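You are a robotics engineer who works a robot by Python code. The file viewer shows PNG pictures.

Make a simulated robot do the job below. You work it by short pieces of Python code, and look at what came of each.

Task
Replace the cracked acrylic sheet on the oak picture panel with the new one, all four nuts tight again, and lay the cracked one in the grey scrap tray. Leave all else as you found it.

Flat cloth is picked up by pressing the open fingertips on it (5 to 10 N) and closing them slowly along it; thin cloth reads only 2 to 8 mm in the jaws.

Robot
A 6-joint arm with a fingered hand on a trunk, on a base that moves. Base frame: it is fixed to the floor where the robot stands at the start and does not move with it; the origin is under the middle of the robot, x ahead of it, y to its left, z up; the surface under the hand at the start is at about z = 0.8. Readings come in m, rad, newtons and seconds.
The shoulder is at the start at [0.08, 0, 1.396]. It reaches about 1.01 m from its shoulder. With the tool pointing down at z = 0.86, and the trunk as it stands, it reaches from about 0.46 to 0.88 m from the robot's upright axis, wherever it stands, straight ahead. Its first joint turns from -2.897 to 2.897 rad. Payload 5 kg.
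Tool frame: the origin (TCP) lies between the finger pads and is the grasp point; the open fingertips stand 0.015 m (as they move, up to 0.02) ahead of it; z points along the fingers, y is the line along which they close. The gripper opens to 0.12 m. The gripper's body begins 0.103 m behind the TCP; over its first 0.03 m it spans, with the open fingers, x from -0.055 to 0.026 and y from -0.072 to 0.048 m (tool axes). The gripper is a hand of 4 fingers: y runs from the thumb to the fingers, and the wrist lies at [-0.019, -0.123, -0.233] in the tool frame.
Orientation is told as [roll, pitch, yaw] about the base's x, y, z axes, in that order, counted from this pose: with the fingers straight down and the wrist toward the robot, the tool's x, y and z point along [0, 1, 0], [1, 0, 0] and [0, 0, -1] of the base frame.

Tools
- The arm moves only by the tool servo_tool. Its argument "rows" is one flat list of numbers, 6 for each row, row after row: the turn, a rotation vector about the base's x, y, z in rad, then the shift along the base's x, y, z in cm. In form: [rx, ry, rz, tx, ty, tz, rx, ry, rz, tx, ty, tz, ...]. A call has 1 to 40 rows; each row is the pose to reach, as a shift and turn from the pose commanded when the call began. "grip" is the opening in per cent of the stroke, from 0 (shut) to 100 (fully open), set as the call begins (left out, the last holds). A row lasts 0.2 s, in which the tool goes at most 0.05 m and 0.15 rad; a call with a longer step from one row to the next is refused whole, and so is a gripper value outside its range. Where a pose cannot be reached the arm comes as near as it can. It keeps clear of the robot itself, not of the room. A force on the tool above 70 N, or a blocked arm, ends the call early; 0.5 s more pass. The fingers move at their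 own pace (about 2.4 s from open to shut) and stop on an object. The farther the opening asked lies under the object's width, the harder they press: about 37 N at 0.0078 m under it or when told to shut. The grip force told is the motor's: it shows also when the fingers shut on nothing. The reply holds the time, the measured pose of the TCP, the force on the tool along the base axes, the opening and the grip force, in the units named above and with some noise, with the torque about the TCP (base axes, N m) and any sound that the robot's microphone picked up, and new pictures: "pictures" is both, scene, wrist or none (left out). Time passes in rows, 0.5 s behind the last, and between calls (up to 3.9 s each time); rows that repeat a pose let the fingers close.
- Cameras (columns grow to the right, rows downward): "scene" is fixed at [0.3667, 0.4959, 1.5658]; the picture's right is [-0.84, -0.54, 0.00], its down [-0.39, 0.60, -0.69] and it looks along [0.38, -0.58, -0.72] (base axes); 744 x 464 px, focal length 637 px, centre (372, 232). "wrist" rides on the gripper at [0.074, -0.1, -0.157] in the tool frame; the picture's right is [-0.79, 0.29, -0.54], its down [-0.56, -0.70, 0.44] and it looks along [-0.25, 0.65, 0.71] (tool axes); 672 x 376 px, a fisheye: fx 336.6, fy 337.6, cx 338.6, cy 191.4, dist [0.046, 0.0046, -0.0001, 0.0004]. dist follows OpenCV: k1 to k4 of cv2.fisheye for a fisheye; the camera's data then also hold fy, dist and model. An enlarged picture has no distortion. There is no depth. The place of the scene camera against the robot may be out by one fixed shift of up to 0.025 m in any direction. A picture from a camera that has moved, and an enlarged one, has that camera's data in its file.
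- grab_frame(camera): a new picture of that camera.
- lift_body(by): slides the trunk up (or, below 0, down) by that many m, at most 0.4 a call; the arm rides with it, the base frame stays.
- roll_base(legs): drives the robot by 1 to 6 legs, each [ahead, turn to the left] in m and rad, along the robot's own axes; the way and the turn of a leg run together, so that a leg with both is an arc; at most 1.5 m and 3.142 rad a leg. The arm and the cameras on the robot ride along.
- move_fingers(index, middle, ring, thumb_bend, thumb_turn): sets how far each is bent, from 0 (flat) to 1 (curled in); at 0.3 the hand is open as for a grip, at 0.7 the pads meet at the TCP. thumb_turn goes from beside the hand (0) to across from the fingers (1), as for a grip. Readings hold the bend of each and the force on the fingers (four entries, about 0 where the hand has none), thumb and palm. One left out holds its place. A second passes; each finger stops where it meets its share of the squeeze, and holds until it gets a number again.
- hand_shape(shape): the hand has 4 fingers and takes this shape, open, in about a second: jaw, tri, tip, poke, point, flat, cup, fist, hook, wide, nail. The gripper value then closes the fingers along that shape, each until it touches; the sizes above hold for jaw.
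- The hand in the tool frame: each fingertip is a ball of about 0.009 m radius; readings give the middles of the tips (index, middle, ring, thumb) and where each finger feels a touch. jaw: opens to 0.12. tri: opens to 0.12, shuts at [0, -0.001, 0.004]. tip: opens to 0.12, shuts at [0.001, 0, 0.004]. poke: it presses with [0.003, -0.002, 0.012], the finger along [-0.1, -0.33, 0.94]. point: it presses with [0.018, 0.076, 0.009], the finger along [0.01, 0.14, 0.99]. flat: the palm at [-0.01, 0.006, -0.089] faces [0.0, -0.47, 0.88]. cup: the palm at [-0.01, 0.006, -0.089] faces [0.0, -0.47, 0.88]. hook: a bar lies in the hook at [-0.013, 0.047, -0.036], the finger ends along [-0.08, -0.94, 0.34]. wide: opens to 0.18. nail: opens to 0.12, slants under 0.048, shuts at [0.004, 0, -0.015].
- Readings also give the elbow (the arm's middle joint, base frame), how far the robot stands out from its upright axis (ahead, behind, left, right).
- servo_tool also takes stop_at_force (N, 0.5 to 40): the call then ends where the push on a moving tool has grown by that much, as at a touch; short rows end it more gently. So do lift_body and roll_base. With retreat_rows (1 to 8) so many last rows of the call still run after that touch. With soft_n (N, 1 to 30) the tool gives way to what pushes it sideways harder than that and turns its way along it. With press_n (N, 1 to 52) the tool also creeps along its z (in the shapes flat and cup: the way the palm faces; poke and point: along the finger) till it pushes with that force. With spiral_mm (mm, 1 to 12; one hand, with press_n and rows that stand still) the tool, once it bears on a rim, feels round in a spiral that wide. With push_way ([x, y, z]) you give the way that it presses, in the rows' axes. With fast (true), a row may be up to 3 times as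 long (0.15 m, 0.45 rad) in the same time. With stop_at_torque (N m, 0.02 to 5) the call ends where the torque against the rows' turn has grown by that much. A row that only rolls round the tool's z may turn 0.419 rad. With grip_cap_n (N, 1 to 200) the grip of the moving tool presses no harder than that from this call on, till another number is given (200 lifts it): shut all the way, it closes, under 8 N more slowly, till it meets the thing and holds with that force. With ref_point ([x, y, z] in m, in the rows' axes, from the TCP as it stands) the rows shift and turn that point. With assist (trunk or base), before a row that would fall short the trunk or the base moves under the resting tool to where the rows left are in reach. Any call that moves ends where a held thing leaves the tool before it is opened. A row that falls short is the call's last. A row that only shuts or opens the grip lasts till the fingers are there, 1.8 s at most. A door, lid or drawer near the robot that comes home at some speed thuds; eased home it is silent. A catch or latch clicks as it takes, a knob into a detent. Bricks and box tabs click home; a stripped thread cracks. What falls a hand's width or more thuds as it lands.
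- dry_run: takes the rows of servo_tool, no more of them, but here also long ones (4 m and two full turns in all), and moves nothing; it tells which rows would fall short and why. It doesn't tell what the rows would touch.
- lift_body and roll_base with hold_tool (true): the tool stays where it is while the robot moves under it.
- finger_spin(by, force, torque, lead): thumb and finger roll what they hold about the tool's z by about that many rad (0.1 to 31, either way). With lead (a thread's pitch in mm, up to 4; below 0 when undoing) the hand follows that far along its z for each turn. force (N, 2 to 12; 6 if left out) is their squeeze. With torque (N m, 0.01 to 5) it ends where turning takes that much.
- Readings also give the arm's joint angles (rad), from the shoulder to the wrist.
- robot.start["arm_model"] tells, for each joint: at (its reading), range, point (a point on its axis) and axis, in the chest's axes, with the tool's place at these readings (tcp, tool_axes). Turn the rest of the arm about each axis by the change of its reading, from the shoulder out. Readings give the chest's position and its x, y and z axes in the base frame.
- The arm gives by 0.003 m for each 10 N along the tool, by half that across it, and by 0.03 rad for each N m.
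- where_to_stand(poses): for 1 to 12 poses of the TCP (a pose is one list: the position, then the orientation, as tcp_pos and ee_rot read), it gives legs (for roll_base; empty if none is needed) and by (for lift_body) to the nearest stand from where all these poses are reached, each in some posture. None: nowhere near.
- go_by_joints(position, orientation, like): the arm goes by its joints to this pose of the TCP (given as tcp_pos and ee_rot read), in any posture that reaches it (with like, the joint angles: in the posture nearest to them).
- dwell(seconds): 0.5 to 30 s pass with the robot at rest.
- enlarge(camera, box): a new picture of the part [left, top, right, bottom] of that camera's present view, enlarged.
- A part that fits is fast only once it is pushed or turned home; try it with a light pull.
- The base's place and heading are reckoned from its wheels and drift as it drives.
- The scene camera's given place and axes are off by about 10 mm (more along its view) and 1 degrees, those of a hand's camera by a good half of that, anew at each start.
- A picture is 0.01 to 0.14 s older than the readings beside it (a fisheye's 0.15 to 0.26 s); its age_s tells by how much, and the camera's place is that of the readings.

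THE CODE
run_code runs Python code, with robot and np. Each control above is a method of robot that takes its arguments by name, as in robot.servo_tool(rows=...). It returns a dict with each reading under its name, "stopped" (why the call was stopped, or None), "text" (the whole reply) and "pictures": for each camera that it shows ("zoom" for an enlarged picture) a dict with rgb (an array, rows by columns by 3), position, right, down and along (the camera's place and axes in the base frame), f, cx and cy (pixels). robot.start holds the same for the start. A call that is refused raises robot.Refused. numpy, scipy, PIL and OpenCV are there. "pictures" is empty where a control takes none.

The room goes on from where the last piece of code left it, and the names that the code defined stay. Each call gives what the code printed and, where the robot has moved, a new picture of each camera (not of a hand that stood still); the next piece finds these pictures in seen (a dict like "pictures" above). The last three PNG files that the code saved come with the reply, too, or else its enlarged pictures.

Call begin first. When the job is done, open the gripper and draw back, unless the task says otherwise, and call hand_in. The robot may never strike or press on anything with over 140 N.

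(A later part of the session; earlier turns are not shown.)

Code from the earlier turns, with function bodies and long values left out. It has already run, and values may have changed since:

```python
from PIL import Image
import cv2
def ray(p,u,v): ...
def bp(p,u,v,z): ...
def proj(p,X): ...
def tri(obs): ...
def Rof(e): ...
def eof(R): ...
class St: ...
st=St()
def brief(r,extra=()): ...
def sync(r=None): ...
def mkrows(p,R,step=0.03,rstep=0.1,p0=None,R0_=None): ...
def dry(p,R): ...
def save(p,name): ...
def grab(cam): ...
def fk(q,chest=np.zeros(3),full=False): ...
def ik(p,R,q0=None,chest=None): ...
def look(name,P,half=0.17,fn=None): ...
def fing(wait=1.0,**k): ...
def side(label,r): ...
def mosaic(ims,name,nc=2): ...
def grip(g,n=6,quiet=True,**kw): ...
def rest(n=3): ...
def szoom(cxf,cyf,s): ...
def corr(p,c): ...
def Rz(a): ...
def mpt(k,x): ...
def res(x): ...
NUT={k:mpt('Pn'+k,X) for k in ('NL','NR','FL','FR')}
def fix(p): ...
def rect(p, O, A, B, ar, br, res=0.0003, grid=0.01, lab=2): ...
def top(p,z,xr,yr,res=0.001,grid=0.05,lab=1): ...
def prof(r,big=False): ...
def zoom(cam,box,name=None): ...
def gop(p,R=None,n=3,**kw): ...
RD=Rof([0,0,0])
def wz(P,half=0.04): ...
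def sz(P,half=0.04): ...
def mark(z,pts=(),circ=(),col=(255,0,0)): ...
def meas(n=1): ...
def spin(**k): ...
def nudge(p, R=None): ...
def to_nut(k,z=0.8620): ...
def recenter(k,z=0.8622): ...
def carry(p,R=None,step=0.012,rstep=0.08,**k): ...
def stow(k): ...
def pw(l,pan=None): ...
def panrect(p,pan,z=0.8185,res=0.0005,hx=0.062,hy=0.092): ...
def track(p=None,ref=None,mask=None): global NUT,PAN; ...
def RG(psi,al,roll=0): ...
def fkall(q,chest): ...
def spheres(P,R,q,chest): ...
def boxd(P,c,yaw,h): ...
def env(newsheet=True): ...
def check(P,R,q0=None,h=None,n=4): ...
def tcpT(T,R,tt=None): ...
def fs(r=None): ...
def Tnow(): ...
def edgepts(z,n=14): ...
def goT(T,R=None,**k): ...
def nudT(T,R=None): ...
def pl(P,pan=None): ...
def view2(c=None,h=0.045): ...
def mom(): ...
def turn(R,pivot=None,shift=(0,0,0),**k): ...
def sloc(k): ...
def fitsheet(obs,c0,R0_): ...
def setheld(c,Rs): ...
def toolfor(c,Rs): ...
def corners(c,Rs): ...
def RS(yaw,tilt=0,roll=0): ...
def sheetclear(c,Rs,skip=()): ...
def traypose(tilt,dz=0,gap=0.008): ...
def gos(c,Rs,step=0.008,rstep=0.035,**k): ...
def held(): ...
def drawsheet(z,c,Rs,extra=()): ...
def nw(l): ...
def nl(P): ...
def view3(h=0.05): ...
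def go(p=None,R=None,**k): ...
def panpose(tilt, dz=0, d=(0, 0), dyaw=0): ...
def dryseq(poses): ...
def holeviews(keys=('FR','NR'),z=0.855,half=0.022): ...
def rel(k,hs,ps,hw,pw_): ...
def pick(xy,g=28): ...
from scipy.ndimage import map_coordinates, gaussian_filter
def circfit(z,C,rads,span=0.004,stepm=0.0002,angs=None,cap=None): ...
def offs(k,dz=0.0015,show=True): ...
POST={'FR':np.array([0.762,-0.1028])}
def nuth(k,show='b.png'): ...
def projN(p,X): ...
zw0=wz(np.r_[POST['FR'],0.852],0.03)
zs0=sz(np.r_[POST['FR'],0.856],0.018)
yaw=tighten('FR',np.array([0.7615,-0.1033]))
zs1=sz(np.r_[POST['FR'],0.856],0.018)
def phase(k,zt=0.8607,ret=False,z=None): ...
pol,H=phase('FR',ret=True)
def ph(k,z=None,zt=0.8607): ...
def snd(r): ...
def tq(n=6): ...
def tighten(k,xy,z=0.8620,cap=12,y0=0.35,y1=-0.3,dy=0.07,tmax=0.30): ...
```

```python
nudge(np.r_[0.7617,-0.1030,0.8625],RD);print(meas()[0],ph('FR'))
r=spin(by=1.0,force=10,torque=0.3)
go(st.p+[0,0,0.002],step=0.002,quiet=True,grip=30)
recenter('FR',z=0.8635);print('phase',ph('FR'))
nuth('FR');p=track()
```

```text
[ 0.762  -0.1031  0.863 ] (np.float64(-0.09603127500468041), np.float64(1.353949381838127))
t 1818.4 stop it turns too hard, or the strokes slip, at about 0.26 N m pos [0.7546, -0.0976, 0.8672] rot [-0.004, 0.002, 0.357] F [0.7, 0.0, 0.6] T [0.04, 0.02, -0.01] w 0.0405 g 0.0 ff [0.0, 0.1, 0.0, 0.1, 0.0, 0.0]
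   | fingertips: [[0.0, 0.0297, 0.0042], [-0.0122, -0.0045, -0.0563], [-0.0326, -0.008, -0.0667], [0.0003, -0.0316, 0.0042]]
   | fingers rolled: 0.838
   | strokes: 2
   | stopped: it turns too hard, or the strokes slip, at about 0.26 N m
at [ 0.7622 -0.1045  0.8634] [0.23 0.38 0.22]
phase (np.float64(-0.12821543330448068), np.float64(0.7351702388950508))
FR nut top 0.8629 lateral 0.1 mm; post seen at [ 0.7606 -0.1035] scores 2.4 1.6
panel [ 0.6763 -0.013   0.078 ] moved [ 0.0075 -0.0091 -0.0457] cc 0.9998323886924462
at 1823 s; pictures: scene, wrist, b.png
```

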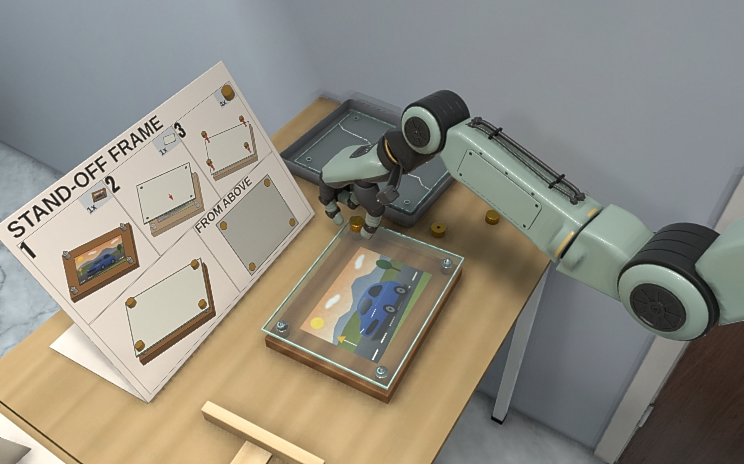

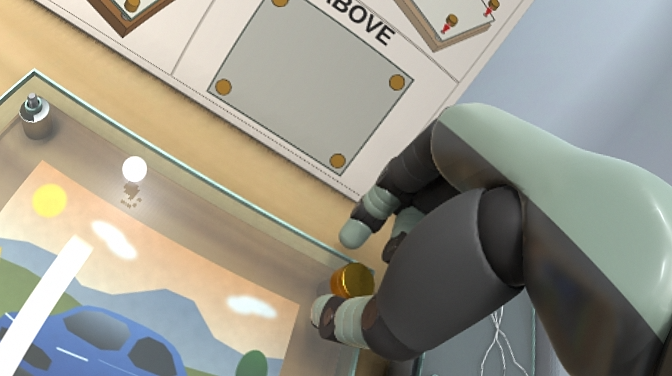

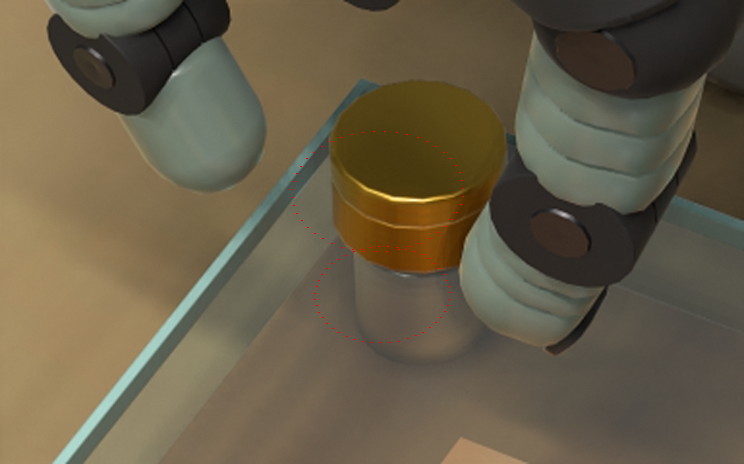

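```python
go(st.p+[0,0,0.03],step=0.006,quiet=True)
go([0.64,-0.22,0.90],RD,quiet=True)
go([0.6005,-0.2945,0.87],RD,quiet=True);go([0.6005,-0.2945,0.84],RD,step=0.01,quiet=True)
p=track();print(NUT)
ims=[]
for k in ('FL','FR','NL','NR'):
    z=sz(np.r_[NUT[k][:2],0.847],0.022)
    b=circfit(z,np.r_[NUT[k][:2],0.8425],[0.0094],span=0.003,stepm=0.0001) if k!='FR' else circfit(z,np.r_[NUT[k][:2],0.8608],[0.0117],span=0.003,stepm=0.0001)
    POST[k]=b[1][:2];print(k,POST[k],POST[k]-NUT[k][:2],b[0])
    ims.append(mark(z,[],[(b[1],b[2])]))
mosaic(ims,'a.png')
mark(wz([0.6005,-0.2945,0.814],0.04),[],[([0.6005,-0.2945,0.814],0.012)]).save('b.png')
```

```text
panel [ 0.6762 -0.013   0.078 ] moved [-0.  0. -0.] cc 0.9999508788774871
{'NL': array([0.5879, 0.0904, 0.8595]), 'NR': array([ 0.605 , -0.1289,  0.8595]), 'FL': array([0.7474, 0.1029, 0.8595]), 'FR': array([ 0.7645, -0.1165,  0.8595])}
FL [0.7473 0.1032] [-0.0001  0.0003] 5.2338758
FR [ 0.7642 -0.1163] [-0.0003  0.0002] 6.21207
NL [0.5875 0.0909] [-0.0004  0.0005] 6.223537
NR [ 0.6047 -0.1283] [-0.0003  0.0006] 5.8885736
at 1828 s; pictures: scene, wrist, a.png, b.png
```

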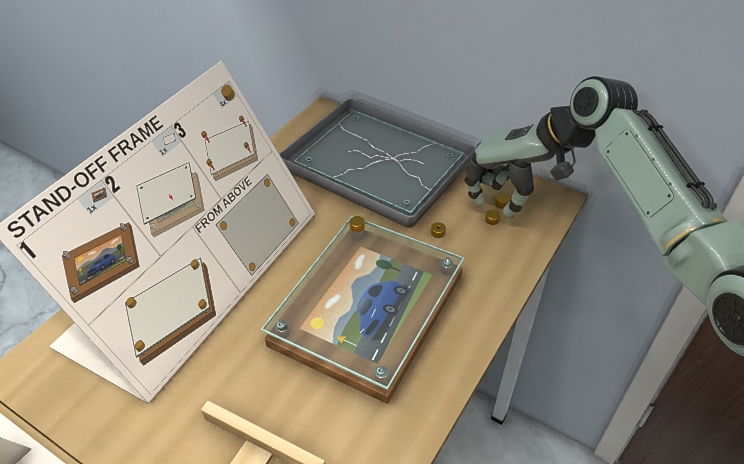

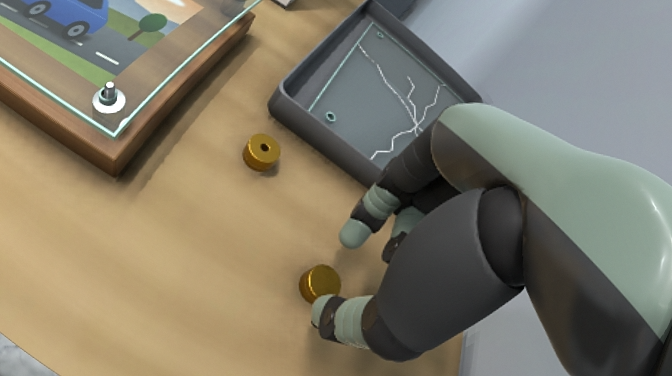

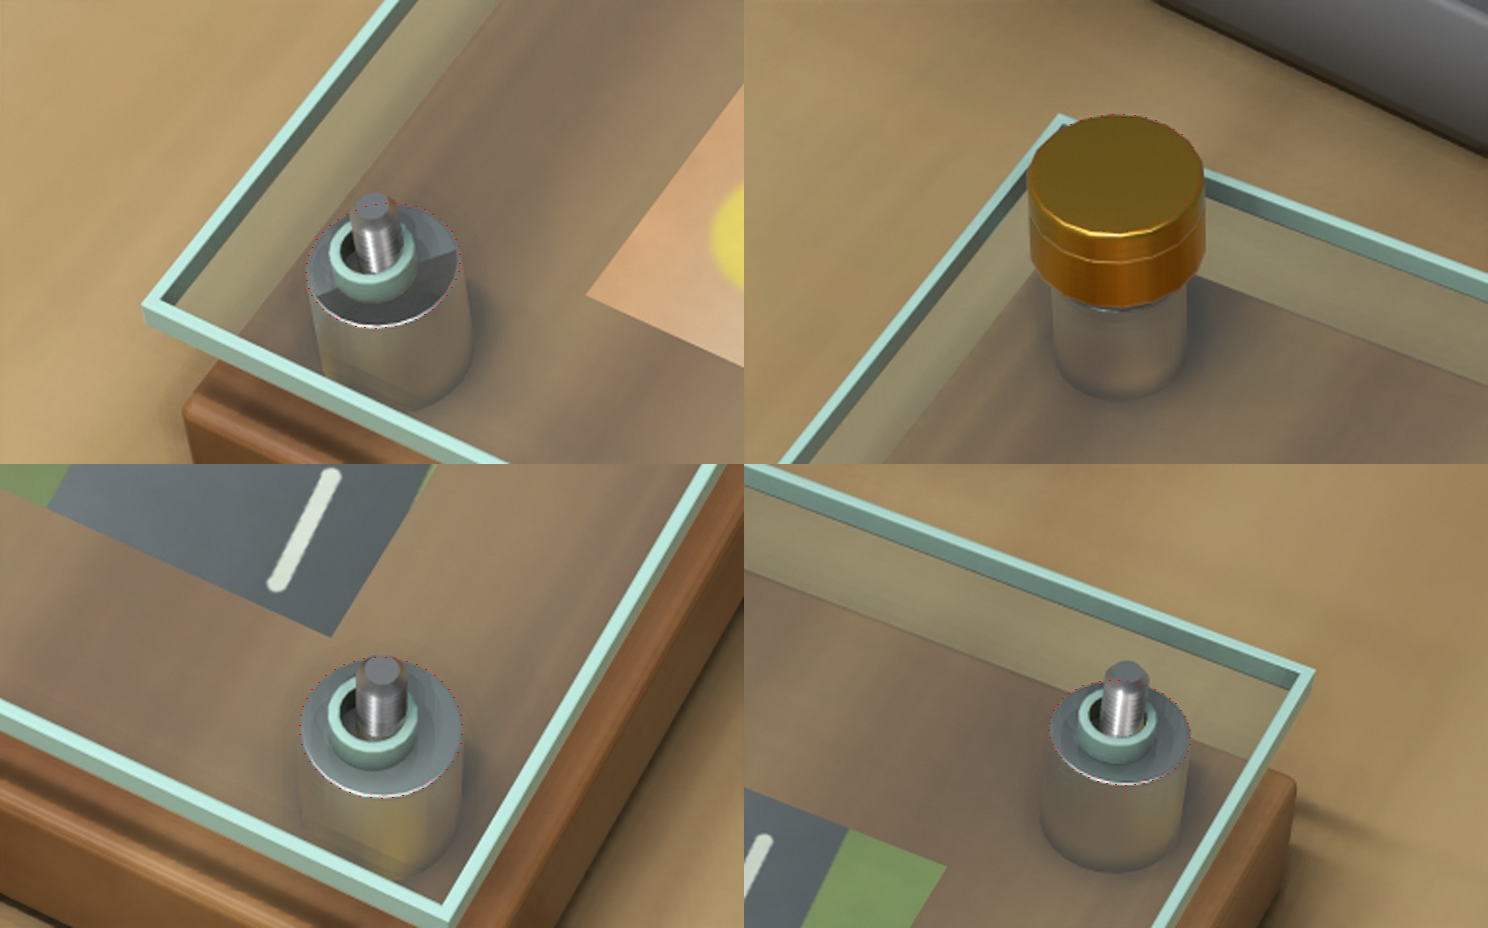

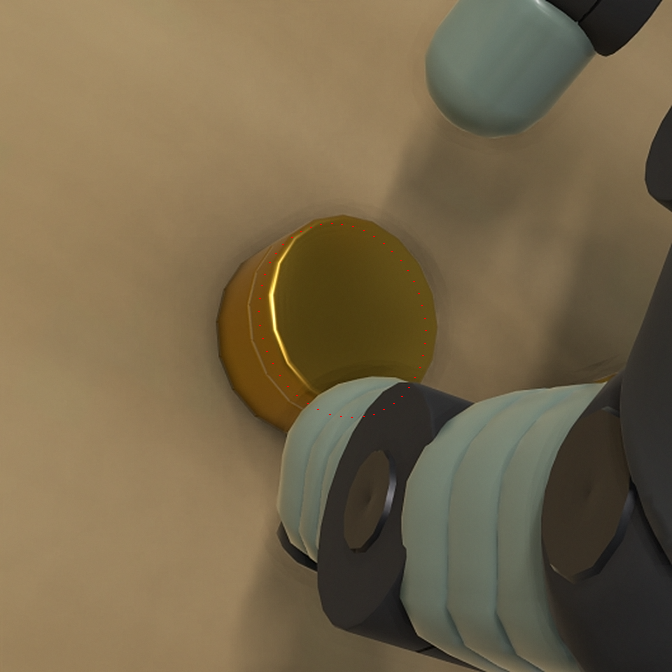

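```python
def locate(xy,zt=0.814):
    a=circfit(wz(np.r_[xy,zt],0.03),np.r_[xy,zt],[0.0116,0.0118,0.012],span=0.004);b=circfit(sz(np.r_[xy,zt],0.03),np.r_[xy,zt],[0.0116,0.0118],span=0.004)
    print('wrist',a[1],a[0],'scene',b[1],b[0]);return a[1][:2],b[1][:2]
def take(xy):
    a,b=locate(xy);xy=(a+b)/2 if np.linalg.norm(a-b)<0.0025 else a
    pick(xy)
    r=grip(0,10,grip_cap_n=8);snd(r)
    carry(st.p+[0,0,0.012],step=0.003)
    P,R=meas();print(P,st.mF,st.last['finger forces'],st.last['width'],st.last['touch'])
    assert st.last['width']>0.018 and st.last['finger forces'][0]>4
    carry(st.p+[0,0,0.02],step=0.005)
    carry(np.r_[xy,0.887],RD)
take(np.array([0.6012,-0.2955]))
carry([0.66,-0.17,0.89]);carry([0.69,0.0,0.89])
k='FL';carry(np.r_[POST[k],0.887])
nudge(np.r_[POST[k]+[-0.001,0],0.880],RD)
o=offs(k)
```

```text
wrist [ 0.6024 -0.2957  0.814 ] 5.4612927 scene [ 0.601  -0.2951  0.814 ] 4.694152
t 1831.9 stop stopped in row 5: the force on the tool changed by as much as was asked; the commanded pose now lies on the row's line, as far along as the tool got pos [0.6026, -0.295, 0.8159] rot [0.004, 0.001, 0.005] F [-0.2, 0.2, 0.1] T [-0.01, -0.04, -0.02] w 0.0331 g 0.0 ff [0.6, 0.1, 0.0, 0.0, 0.1, 0.0]
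   | touch: [[0.0044, 0.0279, 0.0159], -, -, -]
   | joints allow a turn about the tool's z of: [2.618, -1.222]
   | stopped in row 5: the force on the tool changed by as much as was asked; the commanded pose now lies on the row's line, as far along as the tool got
touch [ 0.6027 -0.295   0.8159] [0.45 0.44 0.57]
[ 0.6015 -0.2951  0.8297] [ 0.42 -0.1  -0.37] [6.3, 0.0, 0.0, 0.1, 6.3, 0.0] 0.024 [[0.0005, 0.0126, 0.004], None, None, [0.0008, -0.0117, 0.003]]
w nut [0.7487 0.103 ] 6.1 post [0.7468 0.1009] 4.9 off mm [1.8983 2.1213]
s nut [0.7497 0.1044] 5.9 post [0.7478 0.1027] 4.5 off mm [1.8983 1.7213]
tcp [0.7467 0.1044 0.8794] cmd [0.7463 0.1032 0.88  ] F [ 0.16  0.32 -0.46]
at 1851 s; pictures: scene, wrist, a.png, b.png
```

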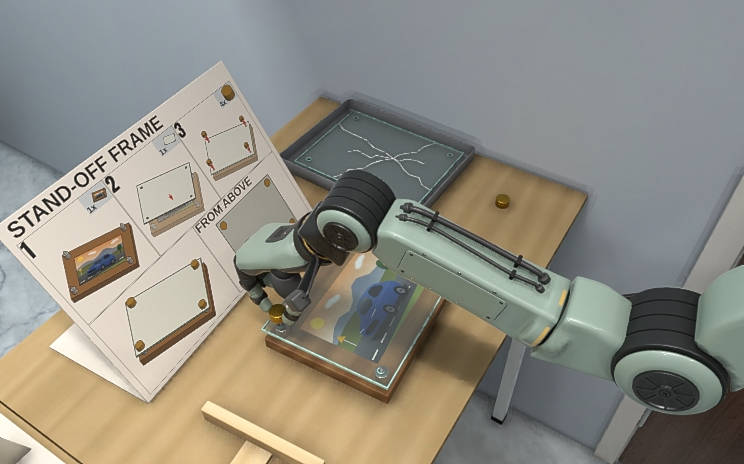

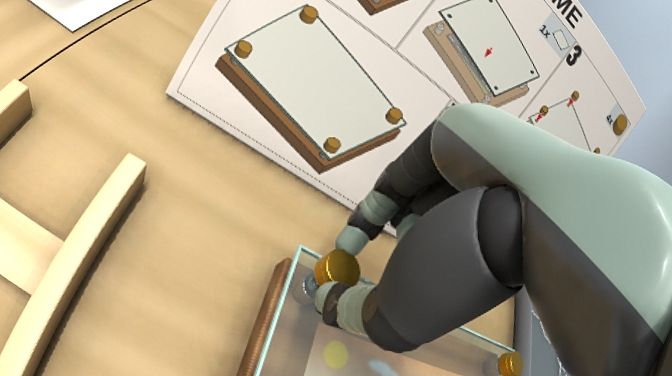

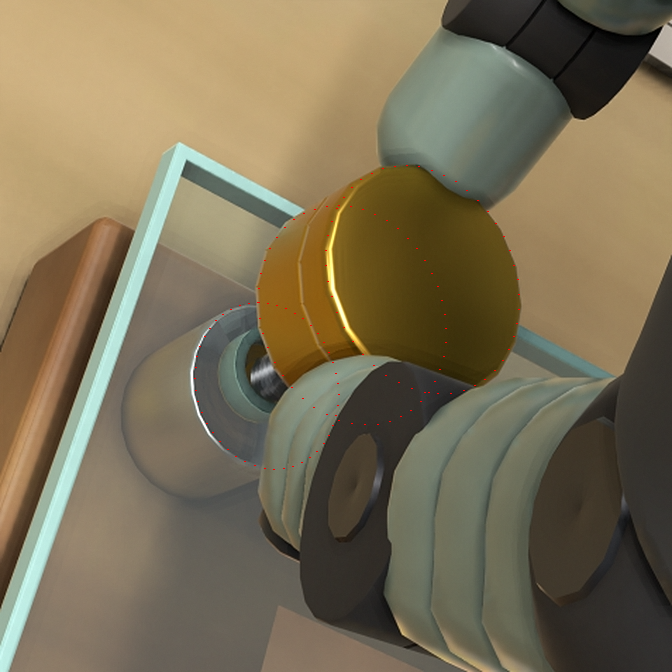

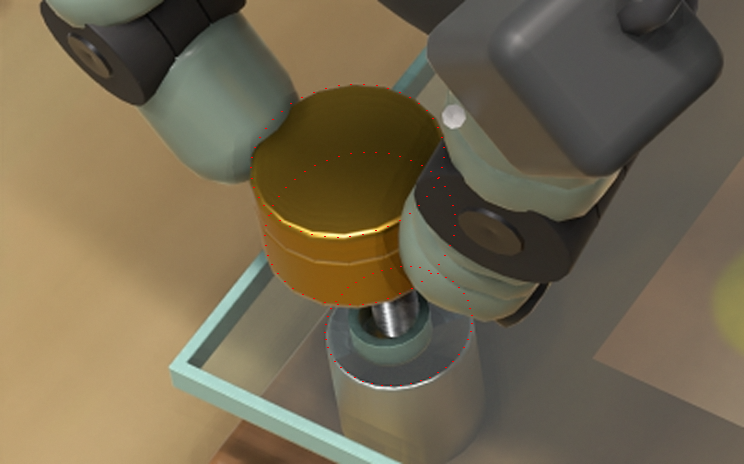

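```python
go(st.p+[-0.0019,-0.0010,-0.005],step=0.002,quiet=True,hold=1)
o=offs('FL');print(POST['FL'])
```

```text
w nut [0.7496 0.1013] 5.0 post [0.7482 0.1017] 4.5 off mm [ 1.3983 -0.3787]
s nut [0.7496 0.1033] 5.9 post [0.7474 0.1035] 4.2 off mm [ 2.1983 -0.1787]
tcp [0.7466 0.1033 0.8734] cmd [0.7444 0.1022 0.875 ] F [-0.11 -0.24 -0.63]
[0.7473 0.1032]
at 1852 s; pictures: scene, wrist, a.png, b.png
```

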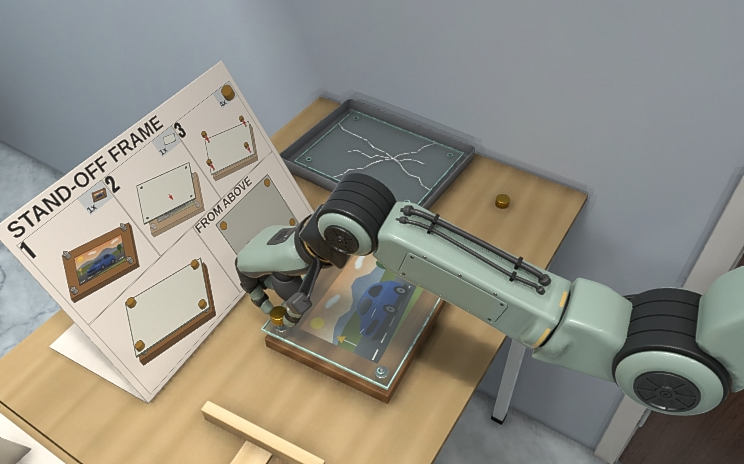

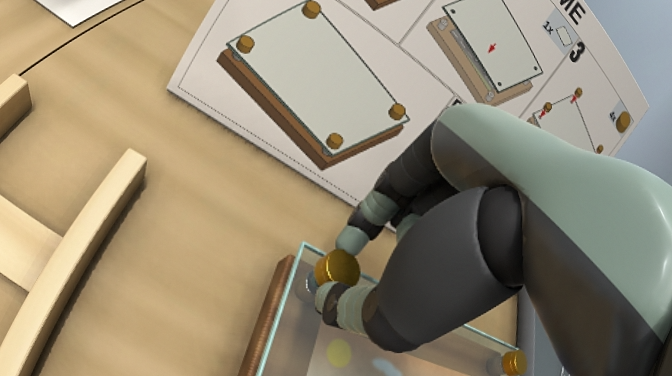

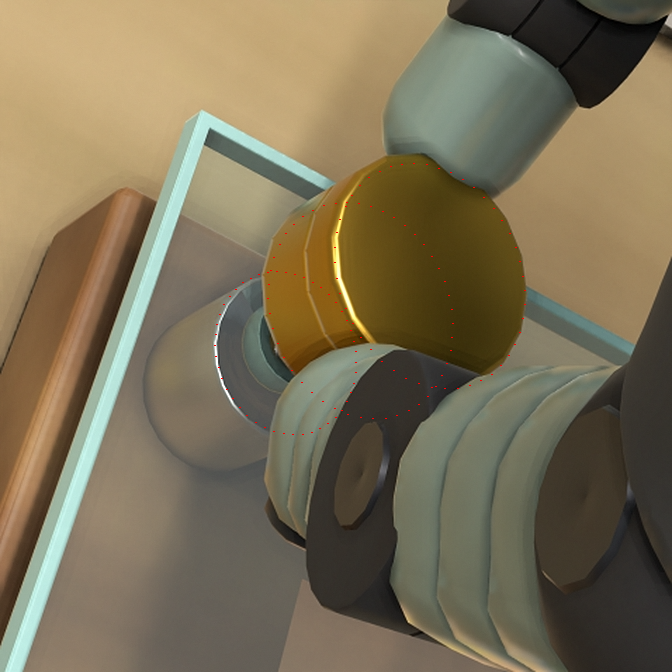

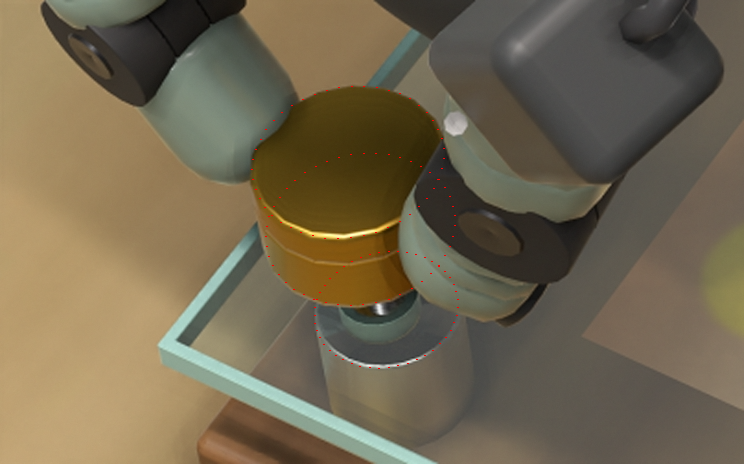

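```python
def nutxy(k,dz=0.0015):
    P,R=meas();zs=sz(P-[0,0,0.015],0.03)
    a=circfit(zs,P-[0,0,dz],[0.0116,0.0118],span=0.004)
    return a[1][:2]-POST[k],P
def align(k,dz=0.0015,n=5,tol=0.0007):
    for i in range(n):
        d,P=nutxy(k,dz);print('off',d*1000,P)
        if np.linalg.norm(d)<tol: break
        go(st.p-np.r_[d*0.6,0],quiet=True,hold=1)
align('FL')
o=offs('FL')
```

```text
off [ 2.6983 -0.2787] [0.7466 0.1033 0.8735]
off [ 0.9983 -0.4787] [0.7451 0.1033 0.8735]
off [-1.3017  0.6213] [0.7446 0.1024 0.8757]
off [ 0.0983 -0.7787] [0.7444 0.1018 0.8744]
off [-0.0017  0.5213] [0.7445 0.1037 0.8751]
w nut [0.7473 0.1041] 6.0 post [0.7484 0.1031] 5.2 off mm [-1.1017  1.0213]
s nut [0.7471 0.1041] 5.8 post [0.7478 0.1027] 4.2 off mm [-0.7017  1.4213]
tcp [0.7445 0.1037 0.8751] cmd [0.7429 0.1027 0.875 ] F [-0.08  0.41 -0.49]
at 1858 s; pictures: scene, wrist, a.png, b.png
```

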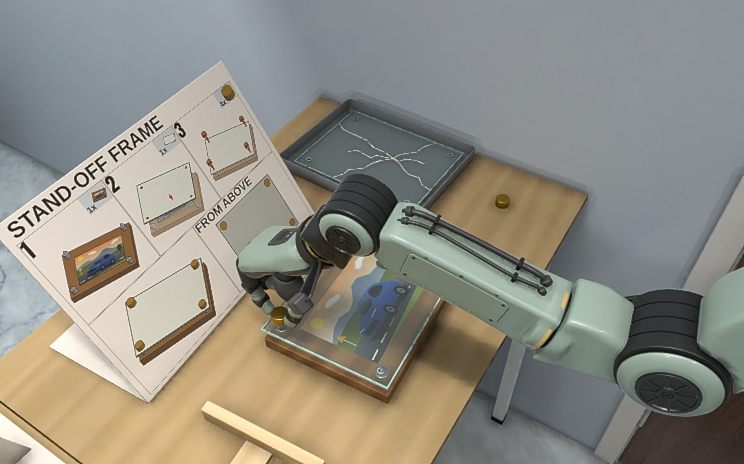

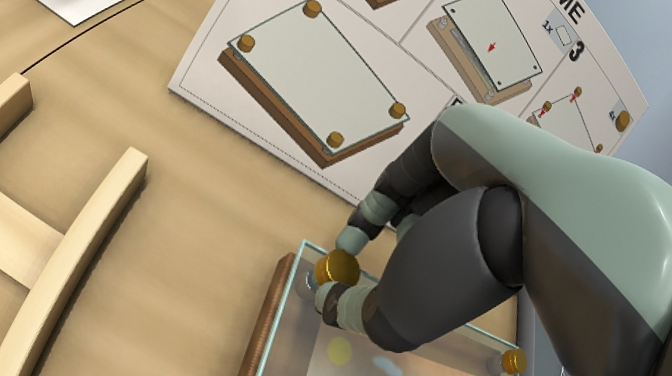

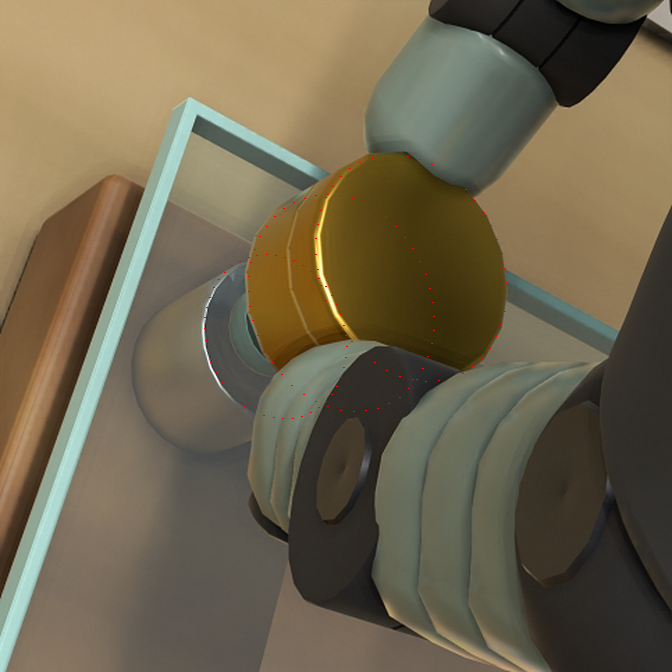

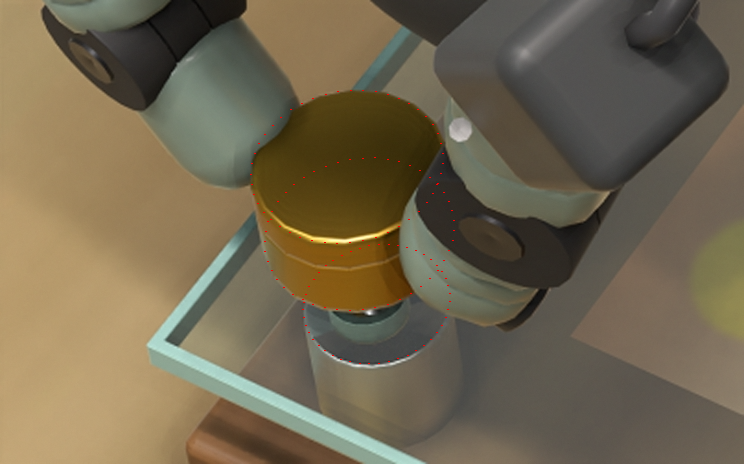

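```python
def lower(k):
    r=go(np.r_[st.p[:2],0.8635],step=0.002,stop_at_force=2,quiet=True)
    d,P=nutxy(k);print('off',d*1000,P,st.mF,st.last['finger forces'],st.last['touch']);nuth(k)
lower('FL')
```

```text
t 1859.6 stop stopped in row 6: the force on the tool changed by as much as was asked; the commanded pose now lies on the row's line, as far along as the tool got pos [0.7449, 0.1033, 0.8683] rot [-0.001, 0.002, 0.004] F [0.9, -0.2, -0.6] T [0.01, 0.0, 0.03] w 0.024 g 8.0 ff [6.2, 0.0, 0.0, 0.0, 5.8, 0.1]
   | touch: [[0.0008, 0.0133, 0.004], -, -, [0.0001, -0.0122, 0.0033]]
   | joints allow a turn about the tool's z of: [1.571, -1.571]
   | stopped in row 6: the force on the tool changed by as much as was asked; the commanded pose now lies on the row's line, as far along as the tool got
off [-0.0017 -0.0787] [0.7443 0.1025 0.8686] [-0.17 -0.07 -0.65] [6.0, 0.0, 0.0, 0.0, 6.0, 0.0] [[-0.0003, 0.0132, 0.0042], None, None, [0.0008, -0.012, 0.0029]]
FL nut top 0.8671 lateral 0.0 mm; post seen at [0.7476 0.1027] scores 5.8 5.4
at 1860 s; pictures: scene, wrist, b.png
```

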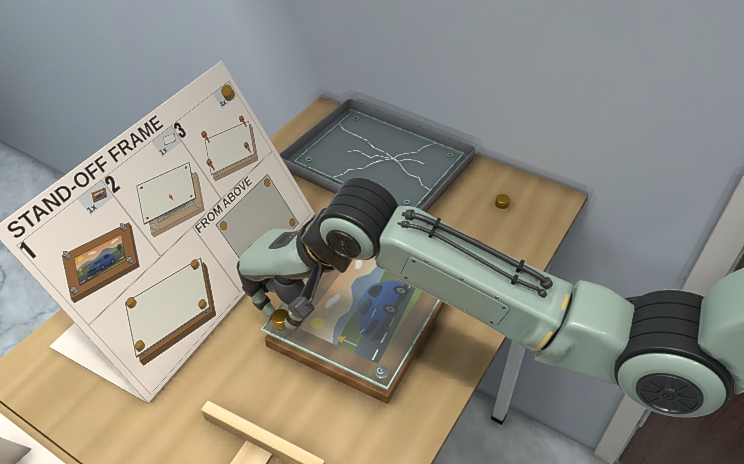

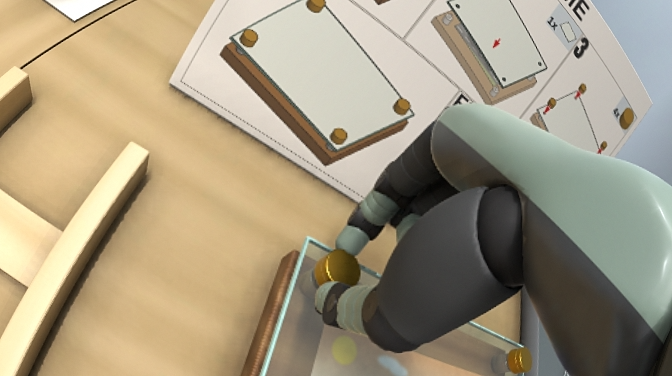

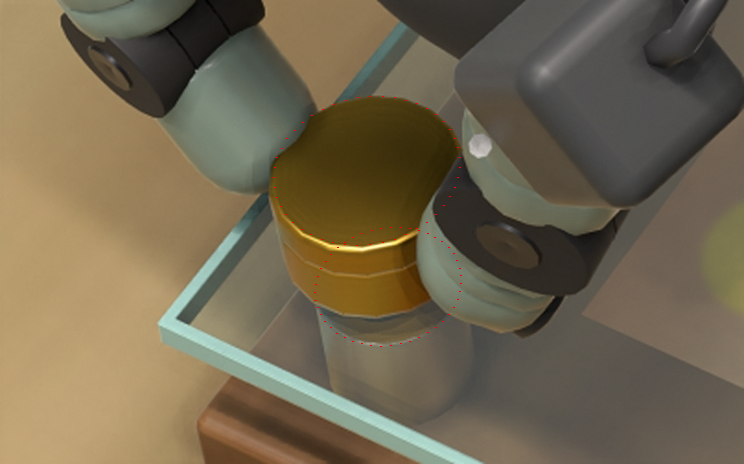

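```python
r=go(st.p+[0,0,-0.0045],step=0.0023,stop_at_force=3,quiet=True)
d,P=nutxy('FL');print('off',d*1000,P,st.mF,st.last['finger forces'],st.last['touch']);nuth('FL')
```

```text
off [ 0.4983 -0.7787] [0.7444 0.1036 0.865 ] [ 0.46 -1.05 -0.04] [6.5, 0.0, 0.1, 0.1, 5.8, 0.1] [[0.0015, 0.0128, 0.0043], None, None, [0.0014, -0.0122, 0.0034]]
FL nut top 0.8646 lateral -0.3 mm; post seen at [0.7478 0.1029] scores 5.8 5.5
at 1861 s; pictures: scene, wrist, b.png
```

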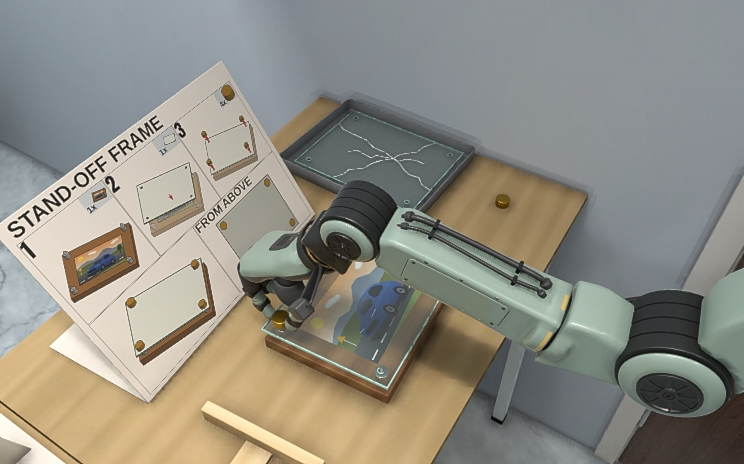

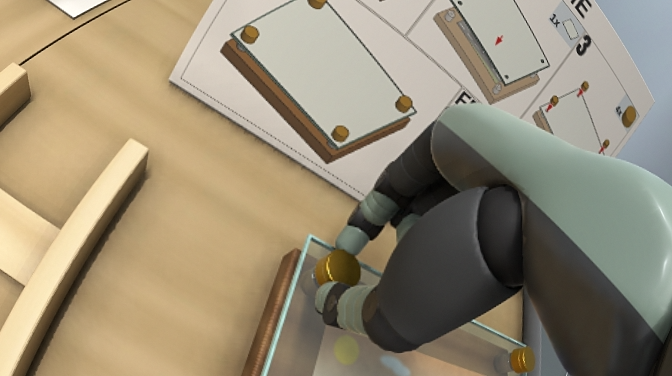

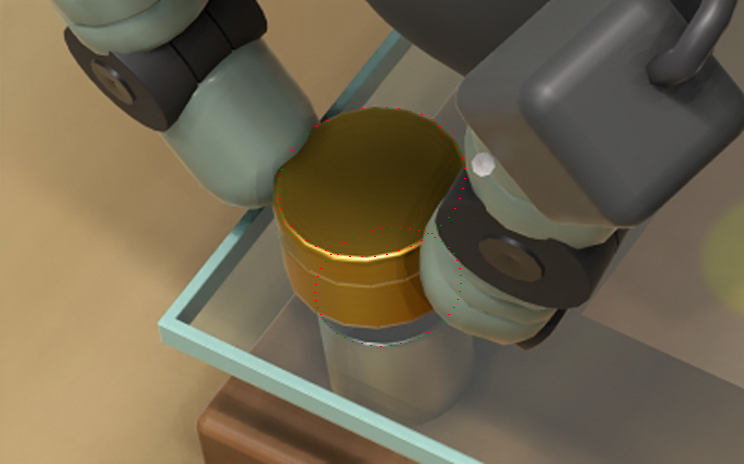

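```python
r=spin(by=6.3,force=6,lead=1.0)
nuth('FL')
nudge(np.r_[POST['FL']+[-0.0008,-0.0003],0.8632],RD);P,R=meas();print(P,st.mF);st.p,st.R=P,R
r=spin(by=6.3,force=6,lead=0.5)
nuth('FL')
```

```text
t 1880.0 stop None pos [0.745, 0.1028, 0.8627] rot [-0.001, 0.002, 0.004] F [0.0, -0.7, -0.8] T [0.03, -0.02, 0.01] w 0.0278 g 0.0 ff [0.0, 0.1, 0.0, 0.1, 0.0, 0.1]
   | fingertips: [[0.0089, 0.0216, 0.0052], [-0.0111, -0.0031, -0.0616], [-0.0335, -0.0082, -0.0701], [-0.007, -0.0223, 0.003]]
   | fingers rolled: 6.266
   | strokes: 9
FL nut top 0.8632 lateral 0.2 mm; post seen at [0.7477 0.1027] scores 6.2 5.5
[0.7476 0.103  0.8624] [-0.18  0.29 -0.1 ]
t 1902.6 stop None pos [0.7475, 0.103, 0.8624] rot [0.0, 0.002, -0.005] F [0.0, 0.6, -0.4] T [-0.04, 0.0, -0.01] w 0.0278 g 0.1 ff [0.0, 0.1, 0.1, 0.0, 0.1, 0.0]
   | mean force: [0.03, -0.13, 0.1]
   | fingertips: [[0.0068, 0.0214, 0.0052], [-0.0104, -0.0043, -0.06], [-0.0333, -0.0072, -0.0693], [-0.0037, -0.0245, 0.0031]]
   | fingers rolled: 6.266
   | strokes: 9
FL nut top 0.8617 lateral 0.2 mm; post seen at [0.7482 0.1031] scores 6.1 5.2
at 1903 s; pictures: scene, wrist, b.png
```

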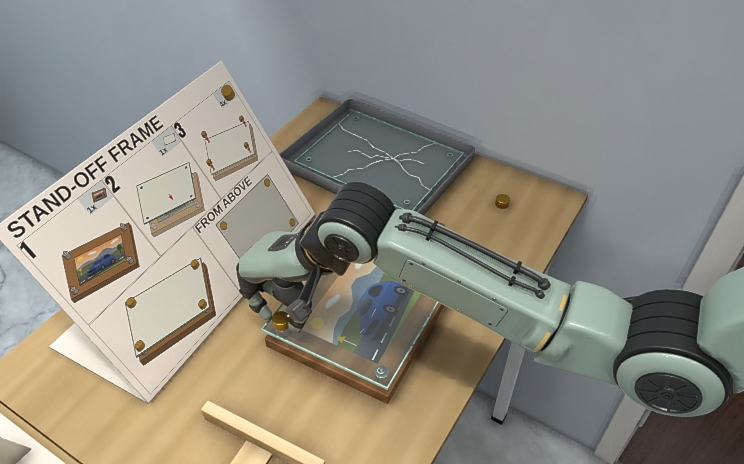

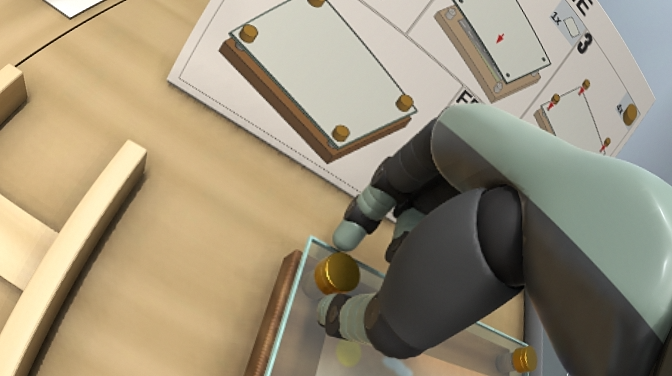

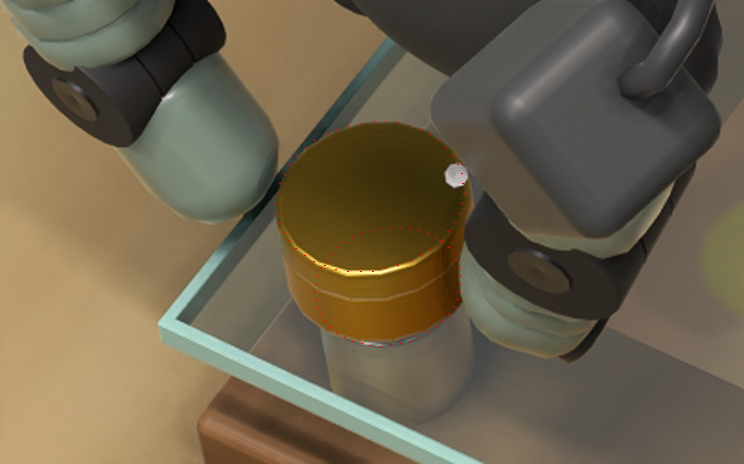

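```python
r=spin(by=8,force=7)
nuth('FL');p=track()
```

```text
t 1923.4 stop it turns too hard, or the strokes slip, at about 0.17 N m pos [0.7475, 0.1033, 0.8624] rot [0.0, 0.002, -0.005] F [-0.4, -0.4, -0.5] T [0.01, 0.0, -0.05] w 0.0339 g 0.0 ff [0.0, 0.0, 0.0, 0.1, 0.1, 0.0]
   | mean force: [-0.76, -0.03, 0.02]
   | fingertips: [[0.001, 0.0241, 0.0054], [-0.0114, -0.0039, -0.0552], [-0.0332, -0.0065, -0.0655], [-0.001, -0.0258, 0.0025]]
   | fingers rolled: 6.126
   | strokes: 9
   | stopped: it turns too hard, or the strokes slip, at about 0.17 N m
FL nut top 0.8582 lateral -1.0 mm; post seen at [0.7492 0.1052] scores 2.5 6.4
panel [ 0.6754 -0.0062  0.1152] moved [-0.0008  0.0069  0.0372] cc 0.9335025136838335
at 1923 s; pictures: scene, wrist, b.png
```

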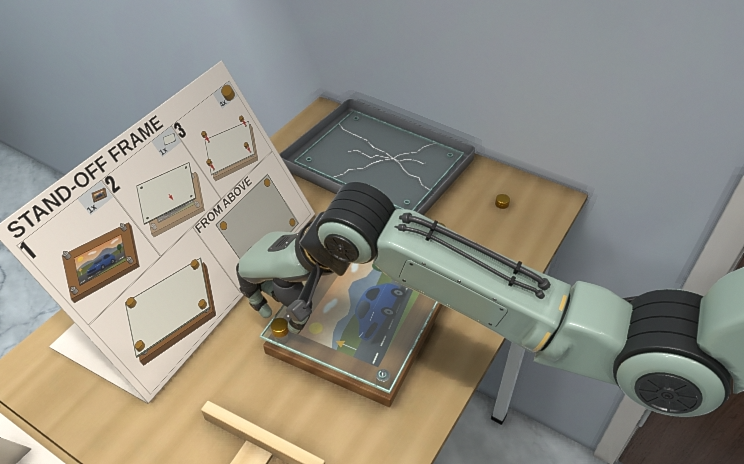

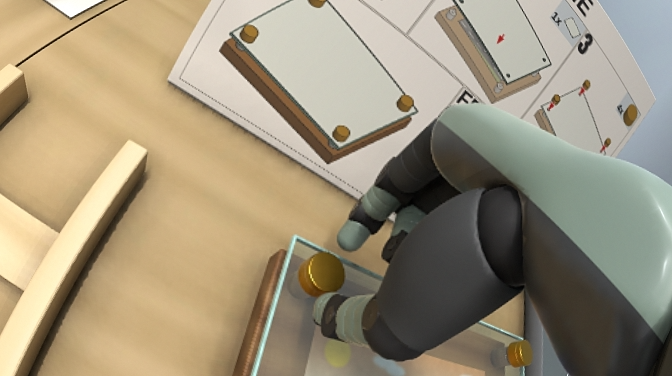

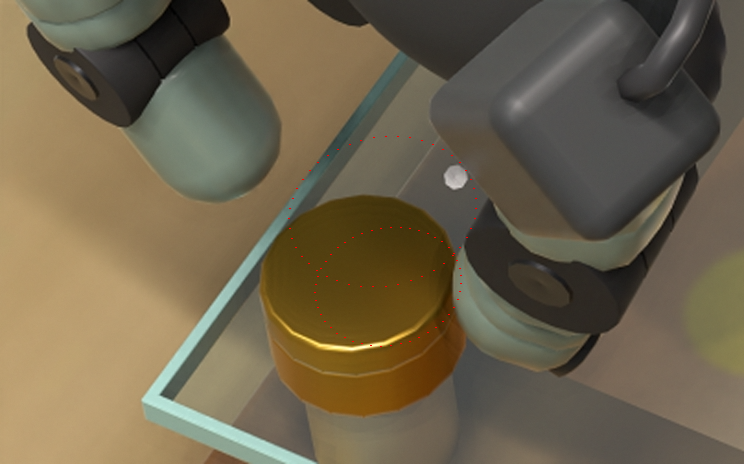

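```python
go(st.p+[0,0,0.03],step=0.006,quiet=True,grip=30)
go([0.66,-0.19,0.90],RD,quiet=True)
ON={'FR','FL'}
def survey(save='a.png'):
    p=track();ims=[]
    for k in ('FL','FR','NL','NR'):
        z=sz(np.r_[NUT[k][:2],0.849],0.022)
        b=circfit(z,np.r_[NUT[k][:2],0.8425],[0.0094],span=0.003,stepm=0.0001) if k not in ON else circfit(z,np.r_[NUT[k][:2],0.8608],[0.0117],span=0.003,stepm=0.0001)
        POST[k]=b[1][:2];print(k,POST[k],POST[k]-NUT[k][:2],b[0])
        ims.append(mark(z,[],[(b[1],b[2])]))
    mosaic(ims,save)
survey()
```

```text
panel [ 0.6755 -0.0061  0.1155] moved [0.0001 0.0001 0.0004] cc 0.9999396163400054
FL [0.7422 0.1125] [-0.0001  0.0001] 6.055128
FR [ 0.7675 -0.1059] [-0.0002  0.0002] 6.251741
NL [0.583  0.0946] [-0.0004  0.0006] 5.9807873
NR [ 0.6084 -0.1239] [-0.0003  0.0007] 5.8715167
at 1928 s; pictures: scene, wrist, a.png
```

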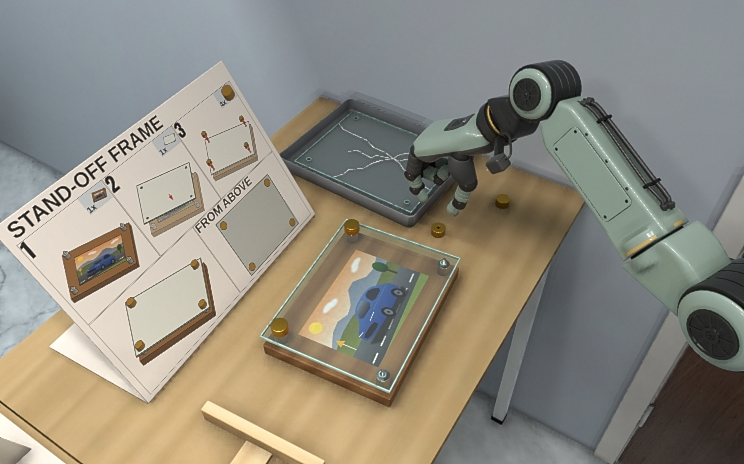

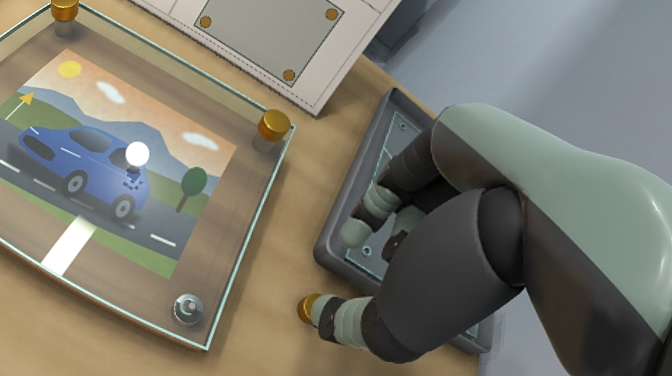

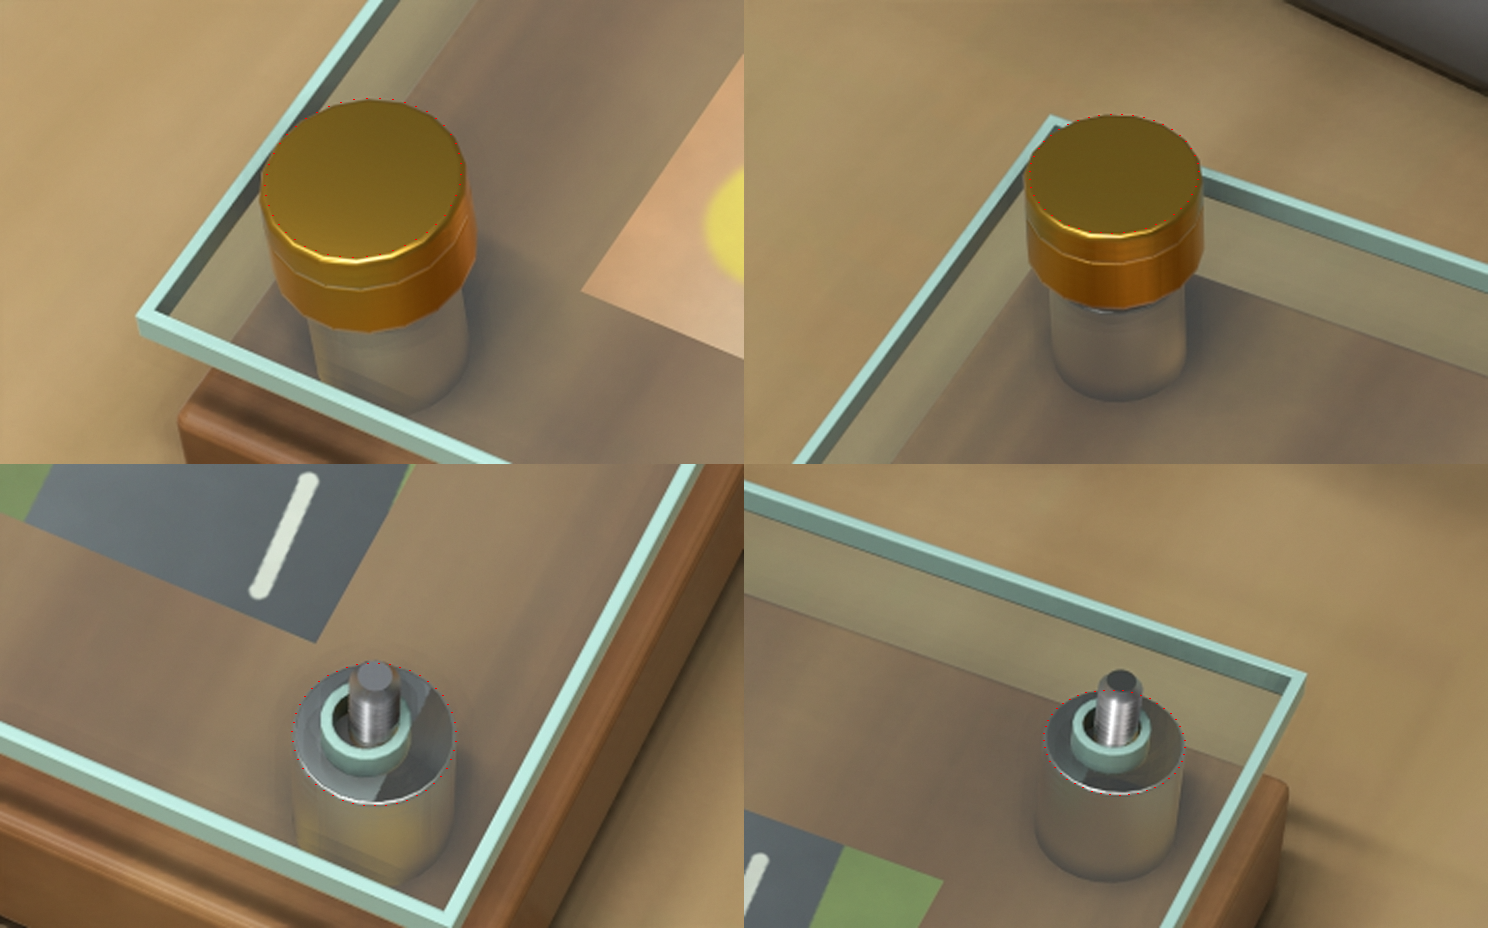

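```python
go([0.69,0.0,0.90],RD,quiet=True);go(np.r_[POST['FL'],0.90],RD,quiet=True);go(np.r_[POST['FL'],0.87],RD,step=0.01,quiet=True)
tighten('FL',POST['FL']+[-0.0003,-0.0002],z=0.8624,cap=14,y0=0.35,y1=-0.5)
```

```text
at [0.7434 0.1127 0.8623] [ 0.28 -0.2   0.02] phase (np.float64(0.09215373722731343), np.float64(1.5360492168882902))
closed [13.0, 0.1, 0.1, 0.0, 11.2, 0.1] 0.0193 [ 0.0167 -0.0267 -0.02  ] [1.7533 0.35   0.7033] (np.float64(0.08109056975824125), np.float64(1.084802838056457)) [[0.0021, 0.0079, 0.0051], None, None, [0.0006, -0.016, 0.0025]]
eased [ 0.0133 -0.04    0.0067] [ 1.64   -0.1067  0.6967]
hand -0.070 nut -0.001 (0.9) Tz 0.087 F [ 0.3 -0.2 -0.1] ff 12.8 12.8 w 0.0188
hand -0.134 nut 0.008 (0.8) Tz 0.103 F [ 0.4 -1.   0.4] ff 12.3 11.0 w 0.0184
hand -0.208 nut 0.008 (0.9) Tz 0.120 F [ 0.3 -0.   0.1] ff 12.8 11.4 w 0.0186
hand -0.277 nut 0.010 (1.0) Tz 0.133 F [0.  1.2 0.1] ff 13.1 12.1 w 0.0183
hand -0.346 nut -0.001 (0.9) Tz 0.070 F [0.4 3.2 0.1] ff 12.7 10.8 w 0.0182
hand -0.420 nut -0.009 (1.0) Tz 0.063 F [ 0.2  3.6 -0.1] ff 12.9 11.2 w 0.018
hand -0.487 nut -0.020 (0.7) Tz 0.083 F [1.  3.3 0.3] ff 13.1 10.9 w 0.0186
hand -0.557 nut -0.017 (0.9) Tz 0.083 F [1.6 2.7 0.1] ff 12.1 8.6 w 0.0181
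hand -0.627 nut -0.020 (0.9) Tz 0.017 F [ 2.2  4.  -0.2] ff 12.9 10.4 w 0.0189
at [0.7421 0.114  0.8631] [-0.06 -0.05 -0.07]
phase (np.float64(0.060801018268072396), np.float64(1.1558442060331275))
FL nut top 0.8601 lateral 0.4 mm; post seen at [0.7419 0.1124] scores 5.3 4.9
panel [ 0.6754 -0.006   0.1156] moved [-0.0002  0.0001  0.0001] cc 0.9015591272467118
at 1968 s; pictures: scene, wrist, 1434_zoom.png, 1435_zoom.png, 1436_zoom.png
```

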